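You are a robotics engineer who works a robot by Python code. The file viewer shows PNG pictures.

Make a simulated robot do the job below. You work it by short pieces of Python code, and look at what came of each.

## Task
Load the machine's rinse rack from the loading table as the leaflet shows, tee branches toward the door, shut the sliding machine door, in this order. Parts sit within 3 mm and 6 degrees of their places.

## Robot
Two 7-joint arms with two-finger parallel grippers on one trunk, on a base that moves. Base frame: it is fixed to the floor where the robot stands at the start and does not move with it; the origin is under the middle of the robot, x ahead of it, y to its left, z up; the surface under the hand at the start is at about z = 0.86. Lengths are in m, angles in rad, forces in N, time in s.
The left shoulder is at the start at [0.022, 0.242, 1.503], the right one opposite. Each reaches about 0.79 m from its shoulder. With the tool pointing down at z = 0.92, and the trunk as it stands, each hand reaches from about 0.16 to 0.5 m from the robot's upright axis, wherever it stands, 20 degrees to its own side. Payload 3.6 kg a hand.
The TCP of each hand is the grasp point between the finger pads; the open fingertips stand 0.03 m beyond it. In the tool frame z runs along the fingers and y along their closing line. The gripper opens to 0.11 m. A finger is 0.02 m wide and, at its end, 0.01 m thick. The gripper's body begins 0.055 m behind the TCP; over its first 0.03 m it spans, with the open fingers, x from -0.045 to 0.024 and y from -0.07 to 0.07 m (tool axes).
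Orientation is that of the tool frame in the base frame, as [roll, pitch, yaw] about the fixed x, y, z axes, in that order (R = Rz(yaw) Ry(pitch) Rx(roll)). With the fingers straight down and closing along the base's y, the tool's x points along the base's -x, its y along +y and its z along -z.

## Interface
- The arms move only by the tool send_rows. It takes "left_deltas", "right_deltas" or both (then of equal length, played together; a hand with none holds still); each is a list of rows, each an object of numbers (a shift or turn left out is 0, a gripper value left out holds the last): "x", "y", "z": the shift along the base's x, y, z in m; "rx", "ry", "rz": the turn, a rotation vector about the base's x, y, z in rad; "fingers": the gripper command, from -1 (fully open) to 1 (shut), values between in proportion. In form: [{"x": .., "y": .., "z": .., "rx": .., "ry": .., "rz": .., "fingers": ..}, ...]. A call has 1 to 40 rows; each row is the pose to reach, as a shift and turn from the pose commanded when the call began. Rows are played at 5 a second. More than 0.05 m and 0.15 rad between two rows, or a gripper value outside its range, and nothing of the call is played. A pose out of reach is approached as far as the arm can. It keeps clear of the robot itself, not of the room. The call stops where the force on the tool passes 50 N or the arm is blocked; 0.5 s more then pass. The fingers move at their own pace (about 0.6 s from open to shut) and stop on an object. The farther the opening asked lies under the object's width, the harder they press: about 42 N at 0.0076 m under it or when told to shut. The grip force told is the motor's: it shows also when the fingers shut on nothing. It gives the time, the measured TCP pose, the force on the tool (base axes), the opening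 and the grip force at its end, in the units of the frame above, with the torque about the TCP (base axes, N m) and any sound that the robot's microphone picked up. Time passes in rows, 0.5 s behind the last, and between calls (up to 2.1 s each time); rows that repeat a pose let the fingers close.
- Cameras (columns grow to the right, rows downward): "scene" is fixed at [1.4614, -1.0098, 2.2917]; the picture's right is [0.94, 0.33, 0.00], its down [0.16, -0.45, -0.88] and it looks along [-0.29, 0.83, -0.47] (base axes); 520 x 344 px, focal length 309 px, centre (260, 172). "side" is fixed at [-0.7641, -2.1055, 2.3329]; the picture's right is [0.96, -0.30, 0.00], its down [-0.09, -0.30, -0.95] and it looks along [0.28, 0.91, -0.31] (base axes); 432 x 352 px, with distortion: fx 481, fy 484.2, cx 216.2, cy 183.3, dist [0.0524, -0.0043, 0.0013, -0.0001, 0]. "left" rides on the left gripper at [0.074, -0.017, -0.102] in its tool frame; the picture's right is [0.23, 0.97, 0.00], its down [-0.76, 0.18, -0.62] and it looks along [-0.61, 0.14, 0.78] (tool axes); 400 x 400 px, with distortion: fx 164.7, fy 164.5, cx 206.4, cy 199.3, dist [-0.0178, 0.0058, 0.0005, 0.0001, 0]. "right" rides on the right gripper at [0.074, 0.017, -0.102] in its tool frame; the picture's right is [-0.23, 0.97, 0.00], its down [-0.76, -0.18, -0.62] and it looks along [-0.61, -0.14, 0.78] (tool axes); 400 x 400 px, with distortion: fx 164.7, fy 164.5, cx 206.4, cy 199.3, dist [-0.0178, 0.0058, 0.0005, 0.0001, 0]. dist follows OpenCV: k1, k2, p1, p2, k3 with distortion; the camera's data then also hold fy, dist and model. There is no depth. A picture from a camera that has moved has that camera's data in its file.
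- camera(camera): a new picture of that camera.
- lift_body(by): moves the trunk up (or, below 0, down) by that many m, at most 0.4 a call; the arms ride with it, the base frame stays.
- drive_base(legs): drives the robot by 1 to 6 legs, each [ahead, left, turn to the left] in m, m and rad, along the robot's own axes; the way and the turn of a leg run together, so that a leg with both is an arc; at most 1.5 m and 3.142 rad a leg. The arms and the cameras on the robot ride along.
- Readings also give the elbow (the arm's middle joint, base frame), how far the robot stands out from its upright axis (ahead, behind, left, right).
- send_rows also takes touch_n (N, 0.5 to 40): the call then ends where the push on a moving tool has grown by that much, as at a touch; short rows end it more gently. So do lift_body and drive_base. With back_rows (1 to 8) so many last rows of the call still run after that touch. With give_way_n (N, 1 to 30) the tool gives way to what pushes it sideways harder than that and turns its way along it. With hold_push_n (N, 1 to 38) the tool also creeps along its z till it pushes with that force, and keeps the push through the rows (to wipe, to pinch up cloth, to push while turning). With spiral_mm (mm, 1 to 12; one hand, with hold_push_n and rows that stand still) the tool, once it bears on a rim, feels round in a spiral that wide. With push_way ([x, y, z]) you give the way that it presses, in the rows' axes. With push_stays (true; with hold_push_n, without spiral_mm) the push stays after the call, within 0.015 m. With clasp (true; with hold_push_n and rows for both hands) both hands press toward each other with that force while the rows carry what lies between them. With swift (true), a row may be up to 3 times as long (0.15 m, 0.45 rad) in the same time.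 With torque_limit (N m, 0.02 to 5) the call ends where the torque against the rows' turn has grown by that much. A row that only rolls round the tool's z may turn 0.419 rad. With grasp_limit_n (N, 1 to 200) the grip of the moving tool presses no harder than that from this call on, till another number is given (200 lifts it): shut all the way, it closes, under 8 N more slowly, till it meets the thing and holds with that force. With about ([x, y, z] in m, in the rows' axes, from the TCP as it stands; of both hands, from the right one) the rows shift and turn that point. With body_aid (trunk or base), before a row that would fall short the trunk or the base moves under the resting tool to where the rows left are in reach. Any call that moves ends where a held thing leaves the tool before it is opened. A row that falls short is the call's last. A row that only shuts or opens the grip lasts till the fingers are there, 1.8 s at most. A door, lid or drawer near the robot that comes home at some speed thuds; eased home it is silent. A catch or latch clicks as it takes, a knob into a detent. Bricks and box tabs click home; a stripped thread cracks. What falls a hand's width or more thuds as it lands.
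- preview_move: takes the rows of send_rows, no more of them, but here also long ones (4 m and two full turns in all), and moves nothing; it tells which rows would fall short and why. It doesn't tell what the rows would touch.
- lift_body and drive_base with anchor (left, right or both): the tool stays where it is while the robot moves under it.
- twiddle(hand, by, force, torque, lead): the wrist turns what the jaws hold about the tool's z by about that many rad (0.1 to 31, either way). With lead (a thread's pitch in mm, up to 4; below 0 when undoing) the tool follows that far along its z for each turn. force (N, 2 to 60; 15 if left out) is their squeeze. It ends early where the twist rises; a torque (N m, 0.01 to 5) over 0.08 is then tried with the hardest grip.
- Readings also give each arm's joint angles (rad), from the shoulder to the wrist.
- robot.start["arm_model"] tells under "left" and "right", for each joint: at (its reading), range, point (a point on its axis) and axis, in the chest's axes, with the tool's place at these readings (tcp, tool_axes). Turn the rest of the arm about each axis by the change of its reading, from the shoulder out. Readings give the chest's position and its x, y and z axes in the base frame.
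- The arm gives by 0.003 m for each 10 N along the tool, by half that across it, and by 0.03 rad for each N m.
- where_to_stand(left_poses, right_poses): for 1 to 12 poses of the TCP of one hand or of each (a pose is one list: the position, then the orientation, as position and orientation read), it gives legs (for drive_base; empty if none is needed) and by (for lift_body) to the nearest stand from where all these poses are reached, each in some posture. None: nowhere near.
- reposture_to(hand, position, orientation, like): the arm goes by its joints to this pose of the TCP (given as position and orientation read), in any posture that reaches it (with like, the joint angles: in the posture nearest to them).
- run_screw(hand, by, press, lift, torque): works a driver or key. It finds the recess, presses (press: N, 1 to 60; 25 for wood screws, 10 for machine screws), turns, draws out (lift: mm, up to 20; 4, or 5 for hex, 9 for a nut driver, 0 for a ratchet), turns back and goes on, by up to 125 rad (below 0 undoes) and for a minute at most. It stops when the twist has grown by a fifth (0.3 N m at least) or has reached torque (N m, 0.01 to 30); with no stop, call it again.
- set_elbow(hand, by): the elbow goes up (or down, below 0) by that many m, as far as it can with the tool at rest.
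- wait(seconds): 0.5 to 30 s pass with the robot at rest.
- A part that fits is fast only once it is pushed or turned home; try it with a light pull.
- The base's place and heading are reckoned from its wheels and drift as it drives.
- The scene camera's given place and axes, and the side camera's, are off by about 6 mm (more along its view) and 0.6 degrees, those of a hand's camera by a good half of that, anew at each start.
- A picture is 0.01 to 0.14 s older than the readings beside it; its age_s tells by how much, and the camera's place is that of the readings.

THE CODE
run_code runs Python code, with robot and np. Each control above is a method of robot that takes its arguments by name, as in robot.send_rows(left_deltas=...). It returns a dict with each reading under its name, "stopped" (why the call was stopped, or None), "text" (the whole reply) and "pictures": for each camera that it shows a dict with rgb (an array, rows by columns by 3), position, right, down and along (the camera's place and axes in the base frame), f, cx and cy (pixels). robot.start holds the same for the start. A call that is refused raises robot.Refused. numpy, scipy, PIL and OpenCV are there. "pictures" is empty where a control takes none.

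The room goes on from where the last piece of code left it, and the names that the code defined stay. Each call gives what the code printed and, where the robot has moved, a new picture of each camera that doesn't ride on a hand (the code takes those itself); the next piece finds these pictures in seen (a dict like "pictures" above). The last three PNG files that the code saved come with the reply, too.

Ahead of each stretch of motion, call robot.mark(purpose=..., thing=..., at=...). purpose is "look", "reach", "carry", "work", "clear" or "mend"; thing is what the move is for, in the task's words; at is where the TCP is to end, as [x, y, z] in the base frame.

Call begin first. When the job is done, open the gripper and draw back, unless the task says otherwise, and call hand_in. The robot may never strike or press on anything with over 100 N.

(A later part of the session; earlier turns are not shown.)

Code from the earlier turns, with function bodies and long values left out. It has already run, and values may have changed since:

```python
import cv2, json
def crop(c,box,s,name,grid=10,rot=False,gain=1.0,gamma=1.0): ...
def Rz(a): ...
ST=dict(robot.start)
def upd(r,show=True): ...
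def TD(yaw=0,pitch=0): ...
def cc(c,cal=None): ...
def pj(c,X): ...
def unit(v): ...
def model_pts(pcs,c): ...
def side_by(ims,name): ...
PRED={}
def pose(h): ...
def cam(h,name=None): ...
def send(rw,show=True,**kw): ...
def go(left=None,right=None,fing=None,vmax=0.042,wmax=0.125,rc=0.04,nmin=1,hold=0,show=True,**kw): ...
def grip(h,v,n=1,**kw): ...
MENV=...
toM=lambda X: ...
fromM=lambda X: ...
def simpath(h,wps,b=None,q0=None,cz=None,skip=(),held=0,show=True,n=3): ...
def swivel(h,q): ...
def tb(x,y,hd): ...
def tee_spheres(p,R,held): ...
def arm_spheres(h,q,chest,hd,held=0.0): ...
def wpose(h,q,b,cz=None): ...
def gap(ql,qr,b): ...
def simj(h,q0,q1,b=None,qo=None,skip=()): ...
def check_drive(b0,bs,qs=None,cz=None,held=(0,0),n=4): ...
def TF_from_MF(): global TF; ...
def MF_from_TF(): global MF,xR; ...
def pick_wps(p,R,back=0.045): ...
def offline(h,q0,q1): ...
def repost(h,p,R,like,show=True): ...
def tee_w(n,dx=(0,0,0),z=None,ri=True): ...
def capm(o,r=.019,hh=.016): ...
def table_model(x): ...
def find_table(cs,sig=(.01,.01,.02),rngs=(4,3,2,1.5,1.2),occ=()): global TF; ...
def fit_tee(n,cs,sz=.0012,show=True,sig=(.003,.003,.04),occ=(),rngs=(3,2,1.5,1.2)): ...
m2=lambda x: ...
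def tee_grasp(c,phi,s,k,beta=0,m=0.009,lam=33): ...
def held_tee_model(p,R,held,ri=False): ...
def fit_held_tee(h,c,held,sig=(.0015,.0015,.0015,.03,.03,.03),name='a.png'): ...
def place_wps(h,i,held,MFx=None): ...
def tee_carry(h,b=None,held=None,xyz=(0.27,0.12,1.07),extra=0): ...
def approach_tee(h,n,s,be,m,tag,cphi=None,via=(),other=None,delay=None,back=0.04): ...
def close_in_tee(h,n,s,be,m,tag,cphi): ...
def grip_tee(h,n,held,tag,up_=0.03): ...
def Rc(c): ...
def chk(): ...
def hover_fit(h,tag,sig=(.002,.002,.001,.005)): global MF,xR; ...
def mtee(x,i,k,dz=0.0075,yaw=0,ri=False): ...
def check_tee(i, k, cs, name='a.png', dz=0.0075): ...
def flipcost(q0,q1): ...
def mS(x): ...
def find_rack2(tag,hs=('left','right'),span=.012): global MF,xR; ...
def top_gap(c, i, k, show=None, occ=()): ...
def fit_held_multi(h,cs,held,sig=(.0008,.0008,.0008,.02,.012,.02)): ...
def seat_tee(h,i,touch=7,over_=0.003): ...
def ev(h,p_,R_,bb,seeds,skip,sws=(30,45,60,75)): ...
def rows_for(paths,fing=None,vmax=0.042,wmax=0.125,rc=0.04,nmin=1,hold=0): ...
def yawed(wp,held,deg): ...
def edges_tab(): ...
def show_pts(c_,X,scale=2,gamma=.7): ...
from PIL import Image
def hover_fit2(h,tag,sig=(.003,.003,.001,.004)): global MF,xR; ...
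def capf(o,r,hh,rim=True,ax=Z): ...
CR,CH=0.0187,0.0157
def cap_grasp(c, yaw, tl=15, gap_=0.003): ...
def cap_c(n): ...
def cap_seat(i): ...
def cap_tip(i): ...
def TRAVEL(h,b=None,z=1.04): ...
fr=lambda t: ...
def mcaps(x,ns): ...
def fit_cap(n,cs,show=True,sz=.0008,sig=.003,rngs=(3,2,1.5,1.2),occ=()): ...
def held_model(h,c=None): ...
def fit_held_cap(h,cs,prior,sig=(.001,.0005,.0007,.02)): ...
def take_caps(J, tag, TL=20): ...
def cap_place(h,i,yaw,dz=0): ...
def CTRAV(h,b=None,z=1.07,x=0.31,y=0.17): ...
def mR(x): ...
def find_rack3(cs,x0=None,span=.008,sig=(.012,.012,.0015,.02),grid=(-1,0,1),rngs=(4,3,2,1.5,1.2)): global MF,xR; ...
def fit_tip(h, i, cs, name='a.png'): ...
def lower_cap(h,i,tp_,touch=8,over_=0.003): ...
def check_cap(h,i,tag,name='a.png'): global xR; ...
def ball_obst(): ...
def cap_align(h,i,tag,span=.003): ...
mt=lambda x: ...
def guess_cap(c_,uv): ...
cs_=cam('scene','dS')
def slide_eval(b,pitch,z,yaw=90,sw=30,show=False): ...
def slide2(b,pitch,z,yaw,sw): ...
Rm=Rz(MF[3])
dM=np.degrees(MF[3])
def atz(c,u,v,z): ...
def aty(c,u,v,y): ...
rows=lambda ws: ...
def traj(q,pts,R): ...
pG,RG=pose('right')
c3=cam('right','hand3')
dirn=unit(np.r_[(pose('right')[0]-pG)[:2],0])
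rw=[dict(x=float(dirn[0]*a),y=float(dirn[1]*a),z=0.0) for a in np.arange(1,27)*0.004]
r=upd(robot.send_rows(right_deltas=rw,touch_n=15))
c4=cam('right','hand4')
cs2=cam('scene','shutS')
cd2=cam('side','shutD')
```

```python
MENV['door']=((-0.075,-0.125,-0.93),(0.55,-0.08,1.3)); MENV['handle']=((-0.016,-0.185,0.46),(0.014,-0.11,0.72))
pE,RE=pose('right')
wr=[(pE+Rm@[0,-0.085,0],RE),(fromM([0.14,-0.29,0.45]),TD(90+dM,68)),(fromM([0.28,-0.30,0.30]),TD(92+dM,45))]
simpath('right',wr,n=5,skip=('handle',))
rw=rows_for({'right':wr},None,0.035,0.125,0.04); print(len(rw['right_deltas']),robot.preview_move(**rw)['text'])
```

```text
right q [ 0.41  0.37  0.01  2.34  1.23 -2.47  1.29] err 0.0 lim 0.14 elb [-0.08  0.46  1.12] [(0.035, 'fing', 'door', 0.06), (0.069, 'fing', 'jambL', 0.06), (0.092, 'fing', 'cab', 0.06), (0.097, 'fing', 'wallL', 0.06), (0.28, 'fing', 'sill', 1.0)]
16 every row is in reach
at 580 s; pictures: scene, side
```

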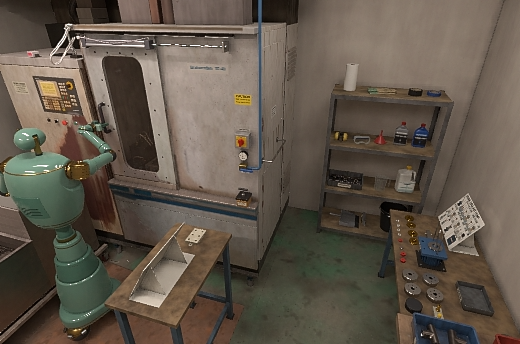

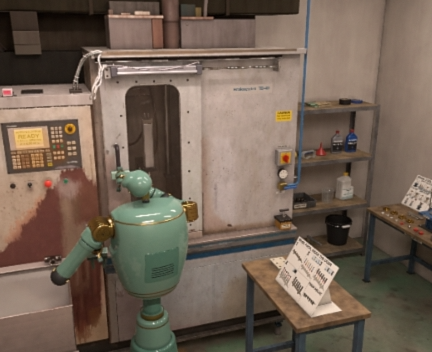

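```python
robot.mark(purpose='clear',thing='handle of the shut machine door',at=[float(v) for v in wr[-1][0]])
r=send({'left_deltas':[{'fingers':-1.0}],'right_deltas':[{'fingers':-1.0}]})
c5=cam('right','hand5')
pE,RE=pose('right')
if ST['right_opening']>0.09:
    wr[0]=(pE+Rm@[0,-0.085,0],RE)
    r=go(right=wr,vmax=0.035,rc=0.04); print([l for l in r['text'].split('\n') if 'heard' in l])
c6=[cam('right','win%d'%i) for i in range(6)]
av=np.mean([c_['rgb'].astype(float) for c_ in c6],0)
side_by([crop(c5,(0,0,400,400),2,None,gamma=.7,grid=20),crop(av.astype(np.uint8),(0,0,400,400),2,None,gamma=.7,rot=True)],'a.png')
```

```text
t 581.5 stopped: None base [-0.4167, 0.2389, 1.702] chest z 1.3839 out [0.672, 0.301, 0.513, 0.317]
  left [-0.6413  0.5336  1.0542] [ 3.136  0.347 -1.76 ] F [0.3, 0.0, 0.3] open 0.1101 0.1 q [ 0.21  0.73 -0.66  2.41  1.22 -2.08  1.37] elb [-0.86  0.28  1.15]
  right [-0.4369  0.8771  1.4738] [-3.067  1.489 -1.569] F [0.3, 0.4, 0.3] open 0.1097 0.0 q [ 1.42  0.1  -0.96  1.5   0.44 -1.85  1.58] elb [-0.21  0.61  1.34]
  >> left joints allow a turn about the tool's z of: [4.538, -2.094] | right joints allow a turn about the tool's z of: [2.094, -5.411]
t 585.1 stopped: None base [-0.4167, 0.239, 1.702] chest z 1.3837 out [0.483, 0.301, 0.512, 0.427]
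  left [-0.6412  0.5335  1.0543] [ 3.136  0.347 -1.76 ] F [-0.9, 0.5, 0.5] open 0.1101 0.0 q [ 0.21  0.73 -0.66  2.41  1.22 -2.08  1.37] elb [-0.86  0.28  1.15]
  right [-0.1602  0.7309  1.2257] [ 3.132  0.784 -1.579] F [1.1, 0.4, 0.0] open 0.1097 0.1 q [ 0.39  0.39  0.02  2.34  1.23 -2.43  1.27] elb [-0.08  0.45  1.12]
  >> right joints allow a turn about the tool's z of: [1.92, -4.538]
[]
at 585 s; pictures: scene, side, a.png
```

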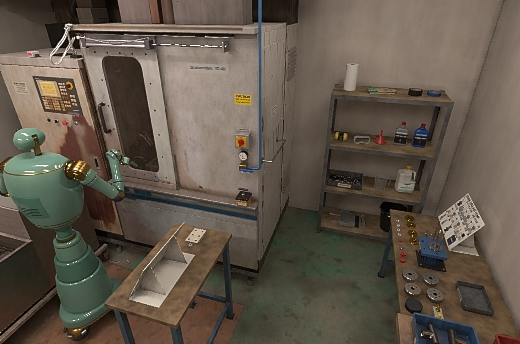

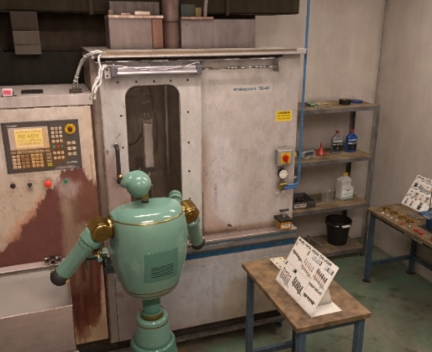

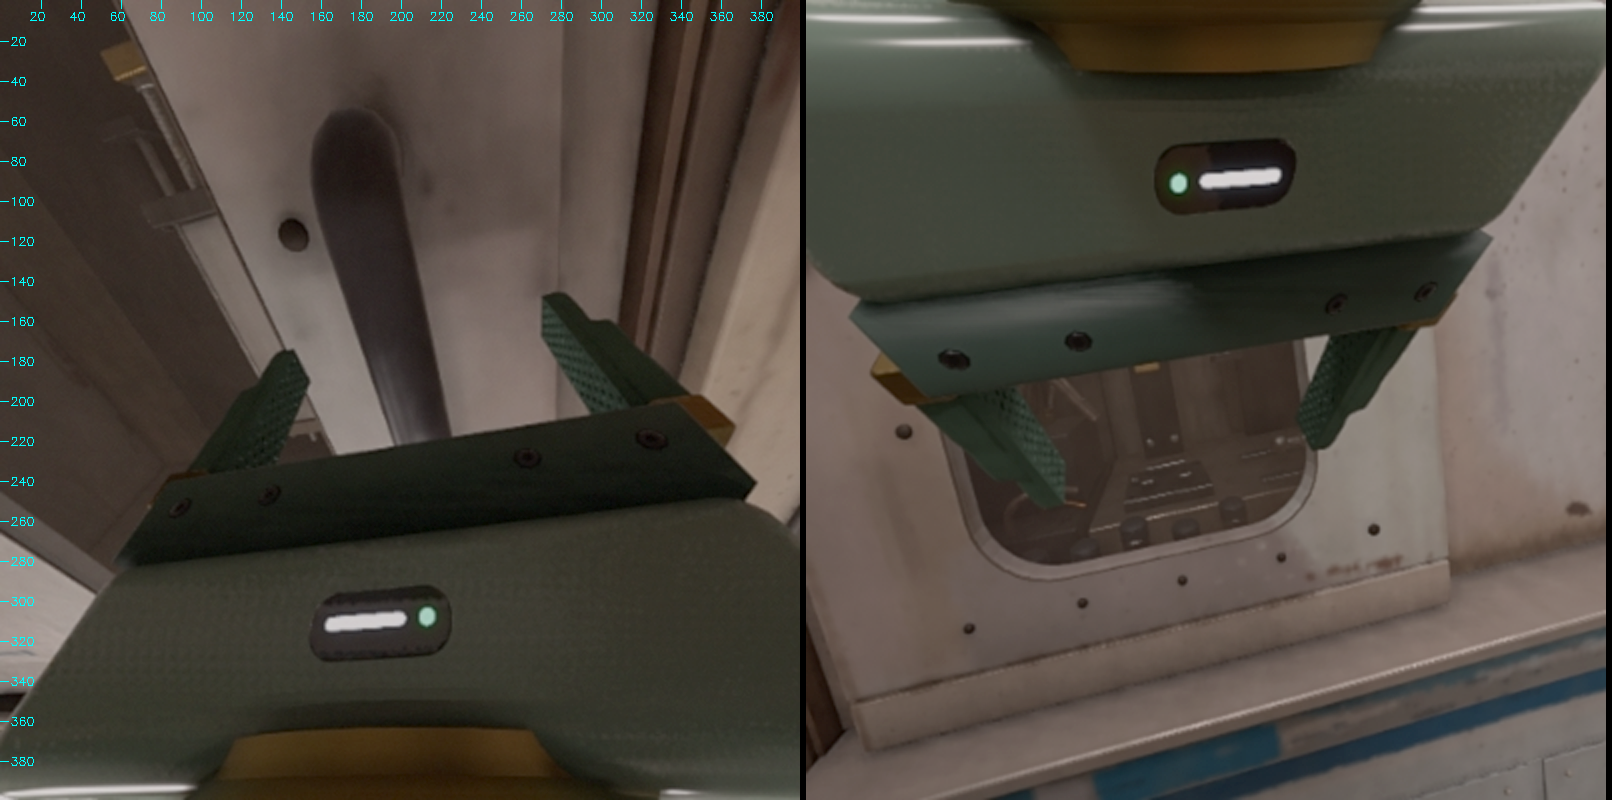

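```python
box=(165,100,325,170); s=9
sub=av[box[1]:box[3],box[0]:box[2]]
lo,hi=np.percentile(av[125:160,190:280],[1,97]); st=np.clip((av-lo*0.8)/(hi-lo*0.8)*255,0,255).astype(np.uint8)
raw=crop(st,box,s,None,grid=0); o=raw.copy(); c2=cc(c6[0])
pcs=[]
for i in range(6): pcs+=capf(cap_seat(i),CR,CH)
X,_=model_pts(pcs,c2)
for u,v in pj(c2,X): cv2.circle(o,(int((u-box[0]+.5)*s),int((v-box[1]+.5)*s)),1,(255,0,0),-1)
Image.fromarray(np.vstack([raw[::-1,::-1],o[::-1,::-1]])).save('a.png')
cs3=cam('scene','endS'); cd3=cam('side','endD')
g=lambda c,b_:cv2.cvtColor(c['rgb'][b_[1]:b_[3],b_[0]:b_[2]],cv2.COLOR_RGB2GRAY).astype(np.float32)
print('door shift px',cv2.phaseCorrelate(g(cd2,(120,70,205,150)),g(cd3,(120,70,205,150)))[0],cv2.phaseCorrelate(g(cs2,(100,50,160,110)),g(cs3,(100,50,160,110)))[0])
c0=robot.start['pictures']
side_by([crop(c0['scene'],(0,0,520,344),2,None,grid=0),crop(cs3,(0,0,520,344),2,None,grid=0)],'b.png')
```

```text
door shift px (-0.002711469536819777, -0.02858314728011635) (0.0035803239459752945, 0.00019006342624194872)
at 585 s; pictures: a.png
```

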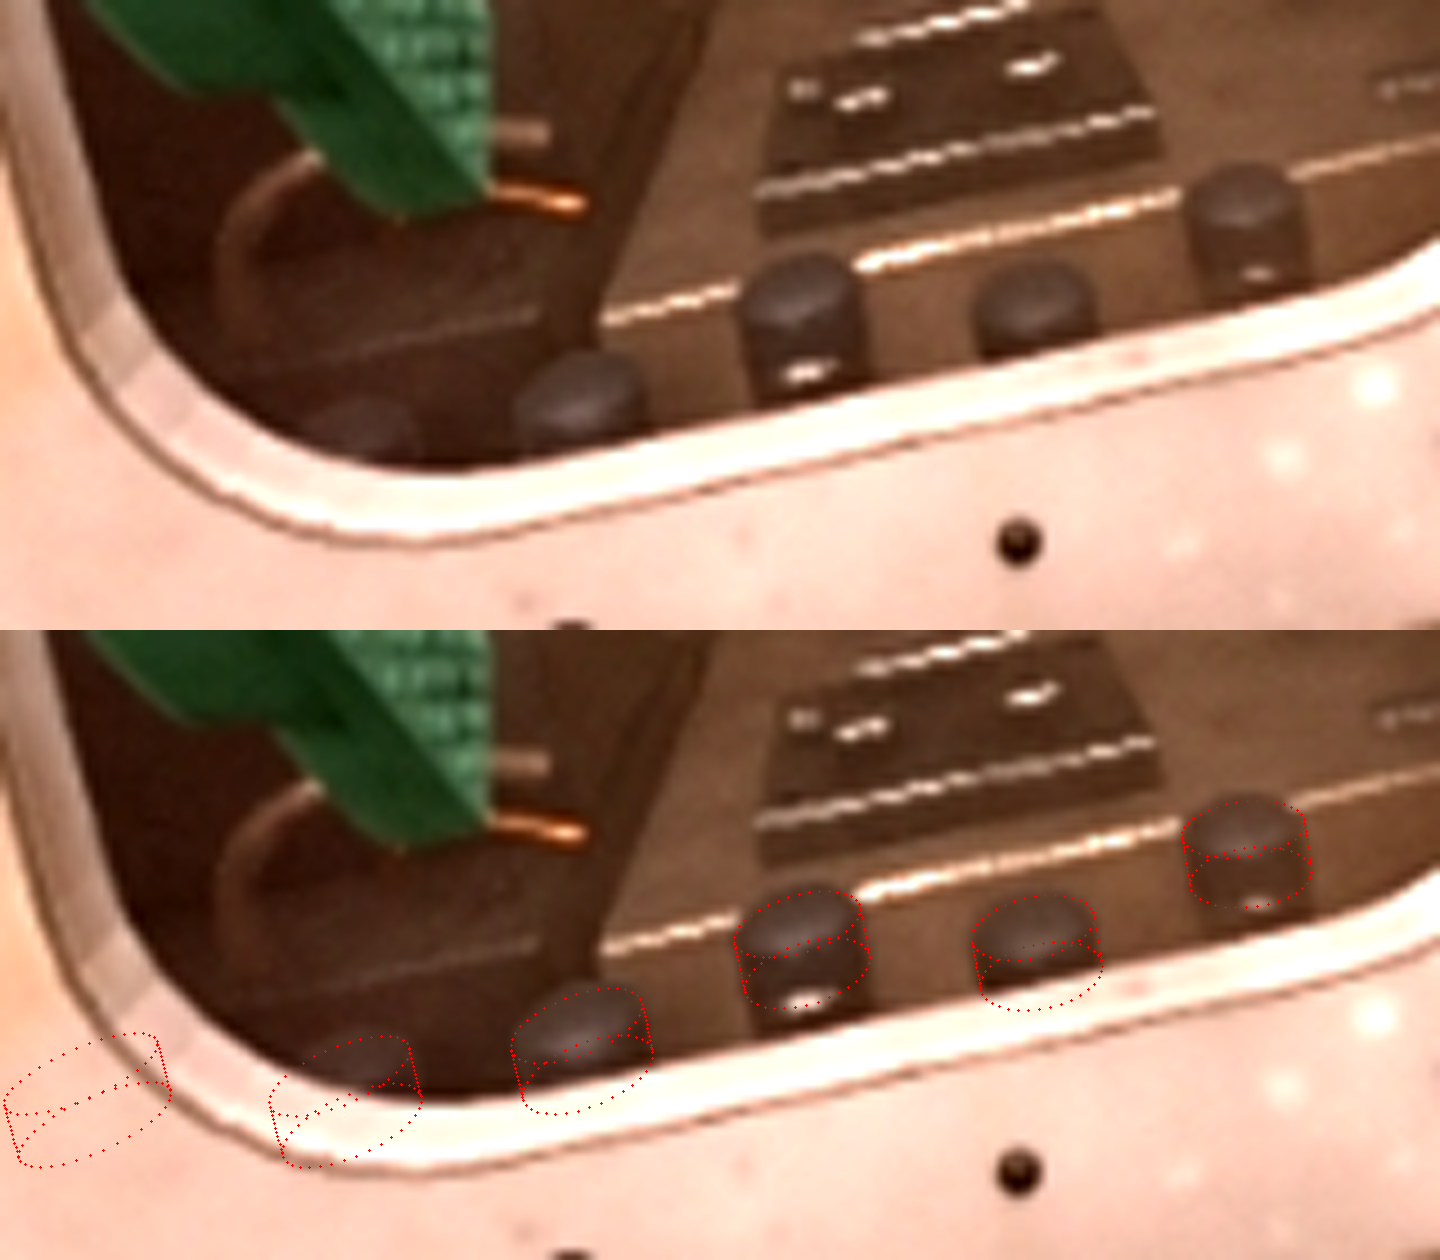

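```python
A=np.vstack([cv2.resize(c0['scene']['rgb'],None,fx=2,fy=2,interpolation=cv2.INTER_CUBIC),cv2.resize(cs3['rgb'],None,fx=2,fy=2,interpolation=cv2.INTER_CUBIC)])
Image.fromarray(A).save('cmp1.png')
B=np.hstack([cv2.resize(c0['side']['rgb'],None,fx=2,fy=2,interpolation=cv2.INTER_CUBIC),cv2.resize(cd3['rgb'],None,fx=2,fy=2,interpolation=cv2.INTER_CUBIC)])
Image.fromarray(B).save('cmp2.png')
print(ST['left_opening'],ST['right_opening'],toM(pose('left')[0]),toM(pose('right')[0]))
```

```text
0.1101 0.1097 [-0.1942 -0.5182  0.1273] [ 0.277  -0.3001  0.2996]
at 585 s; pictures: cmp1.png, cmp2.png
```

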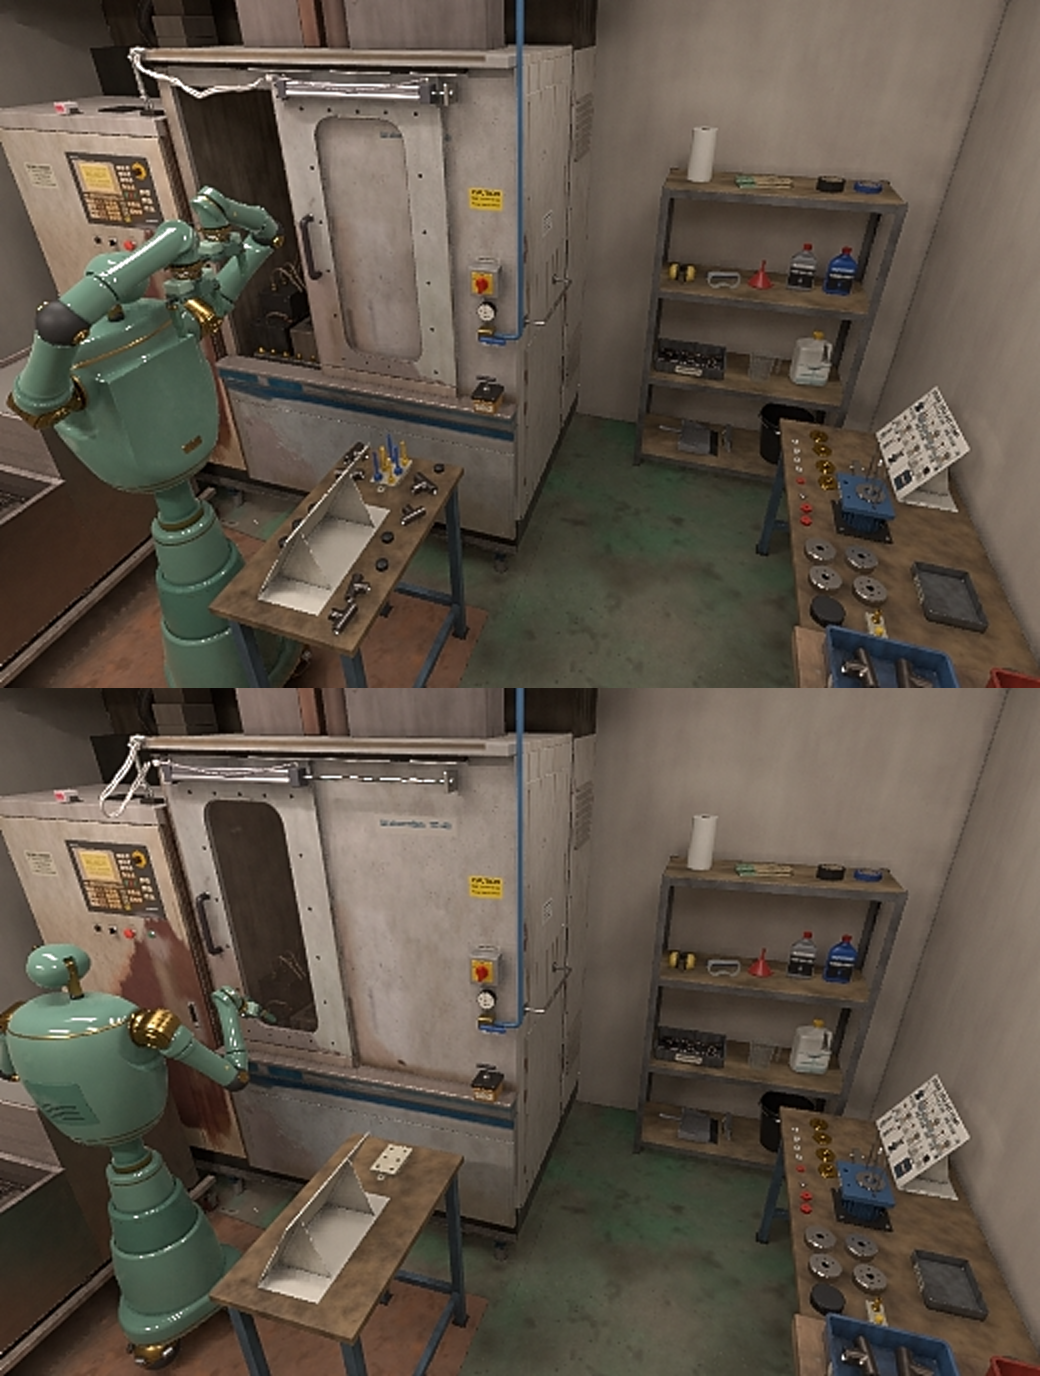

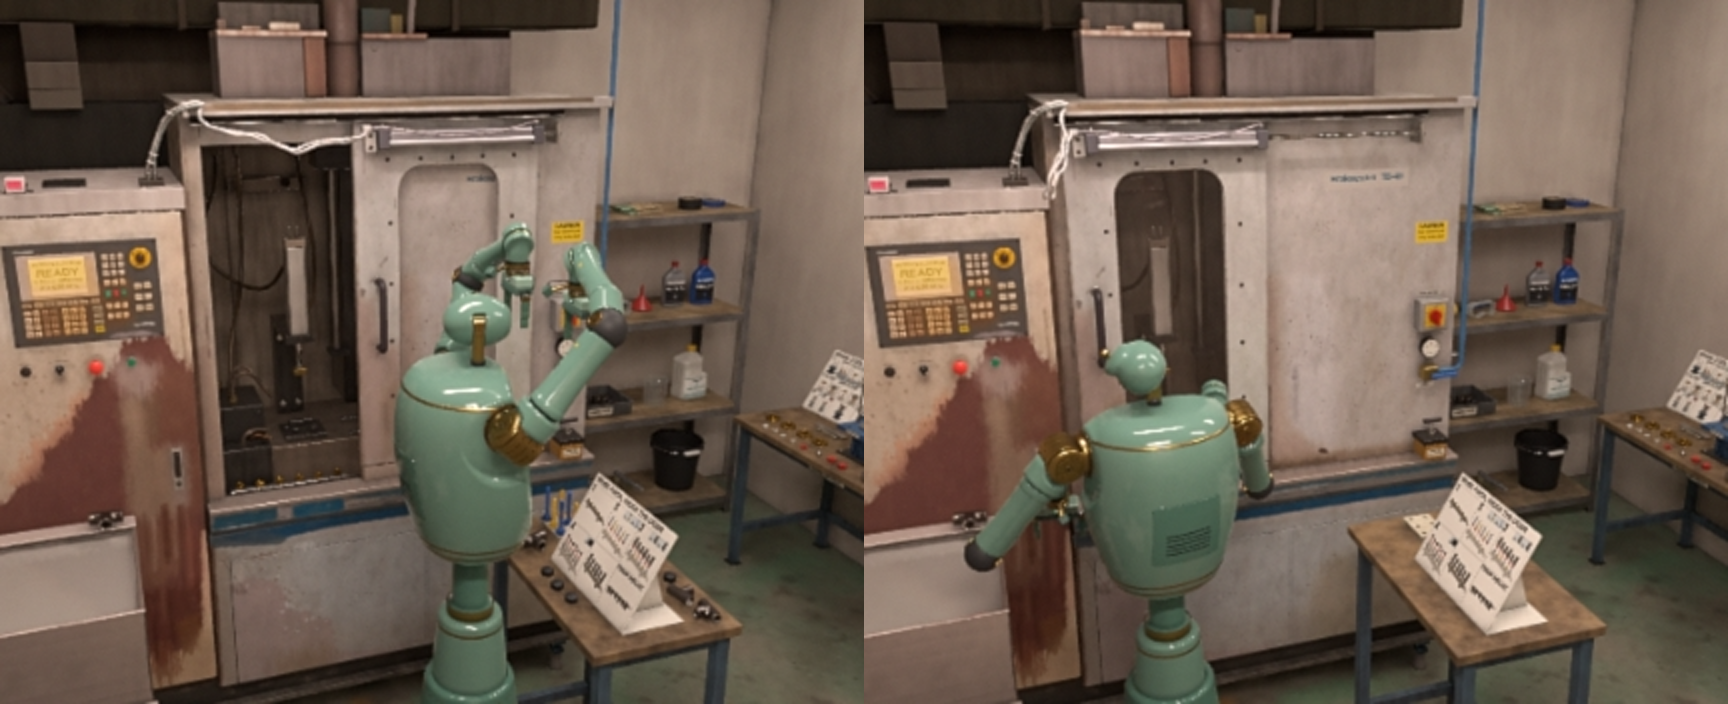

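Request:
hand_in()

```text
Handed in.
```

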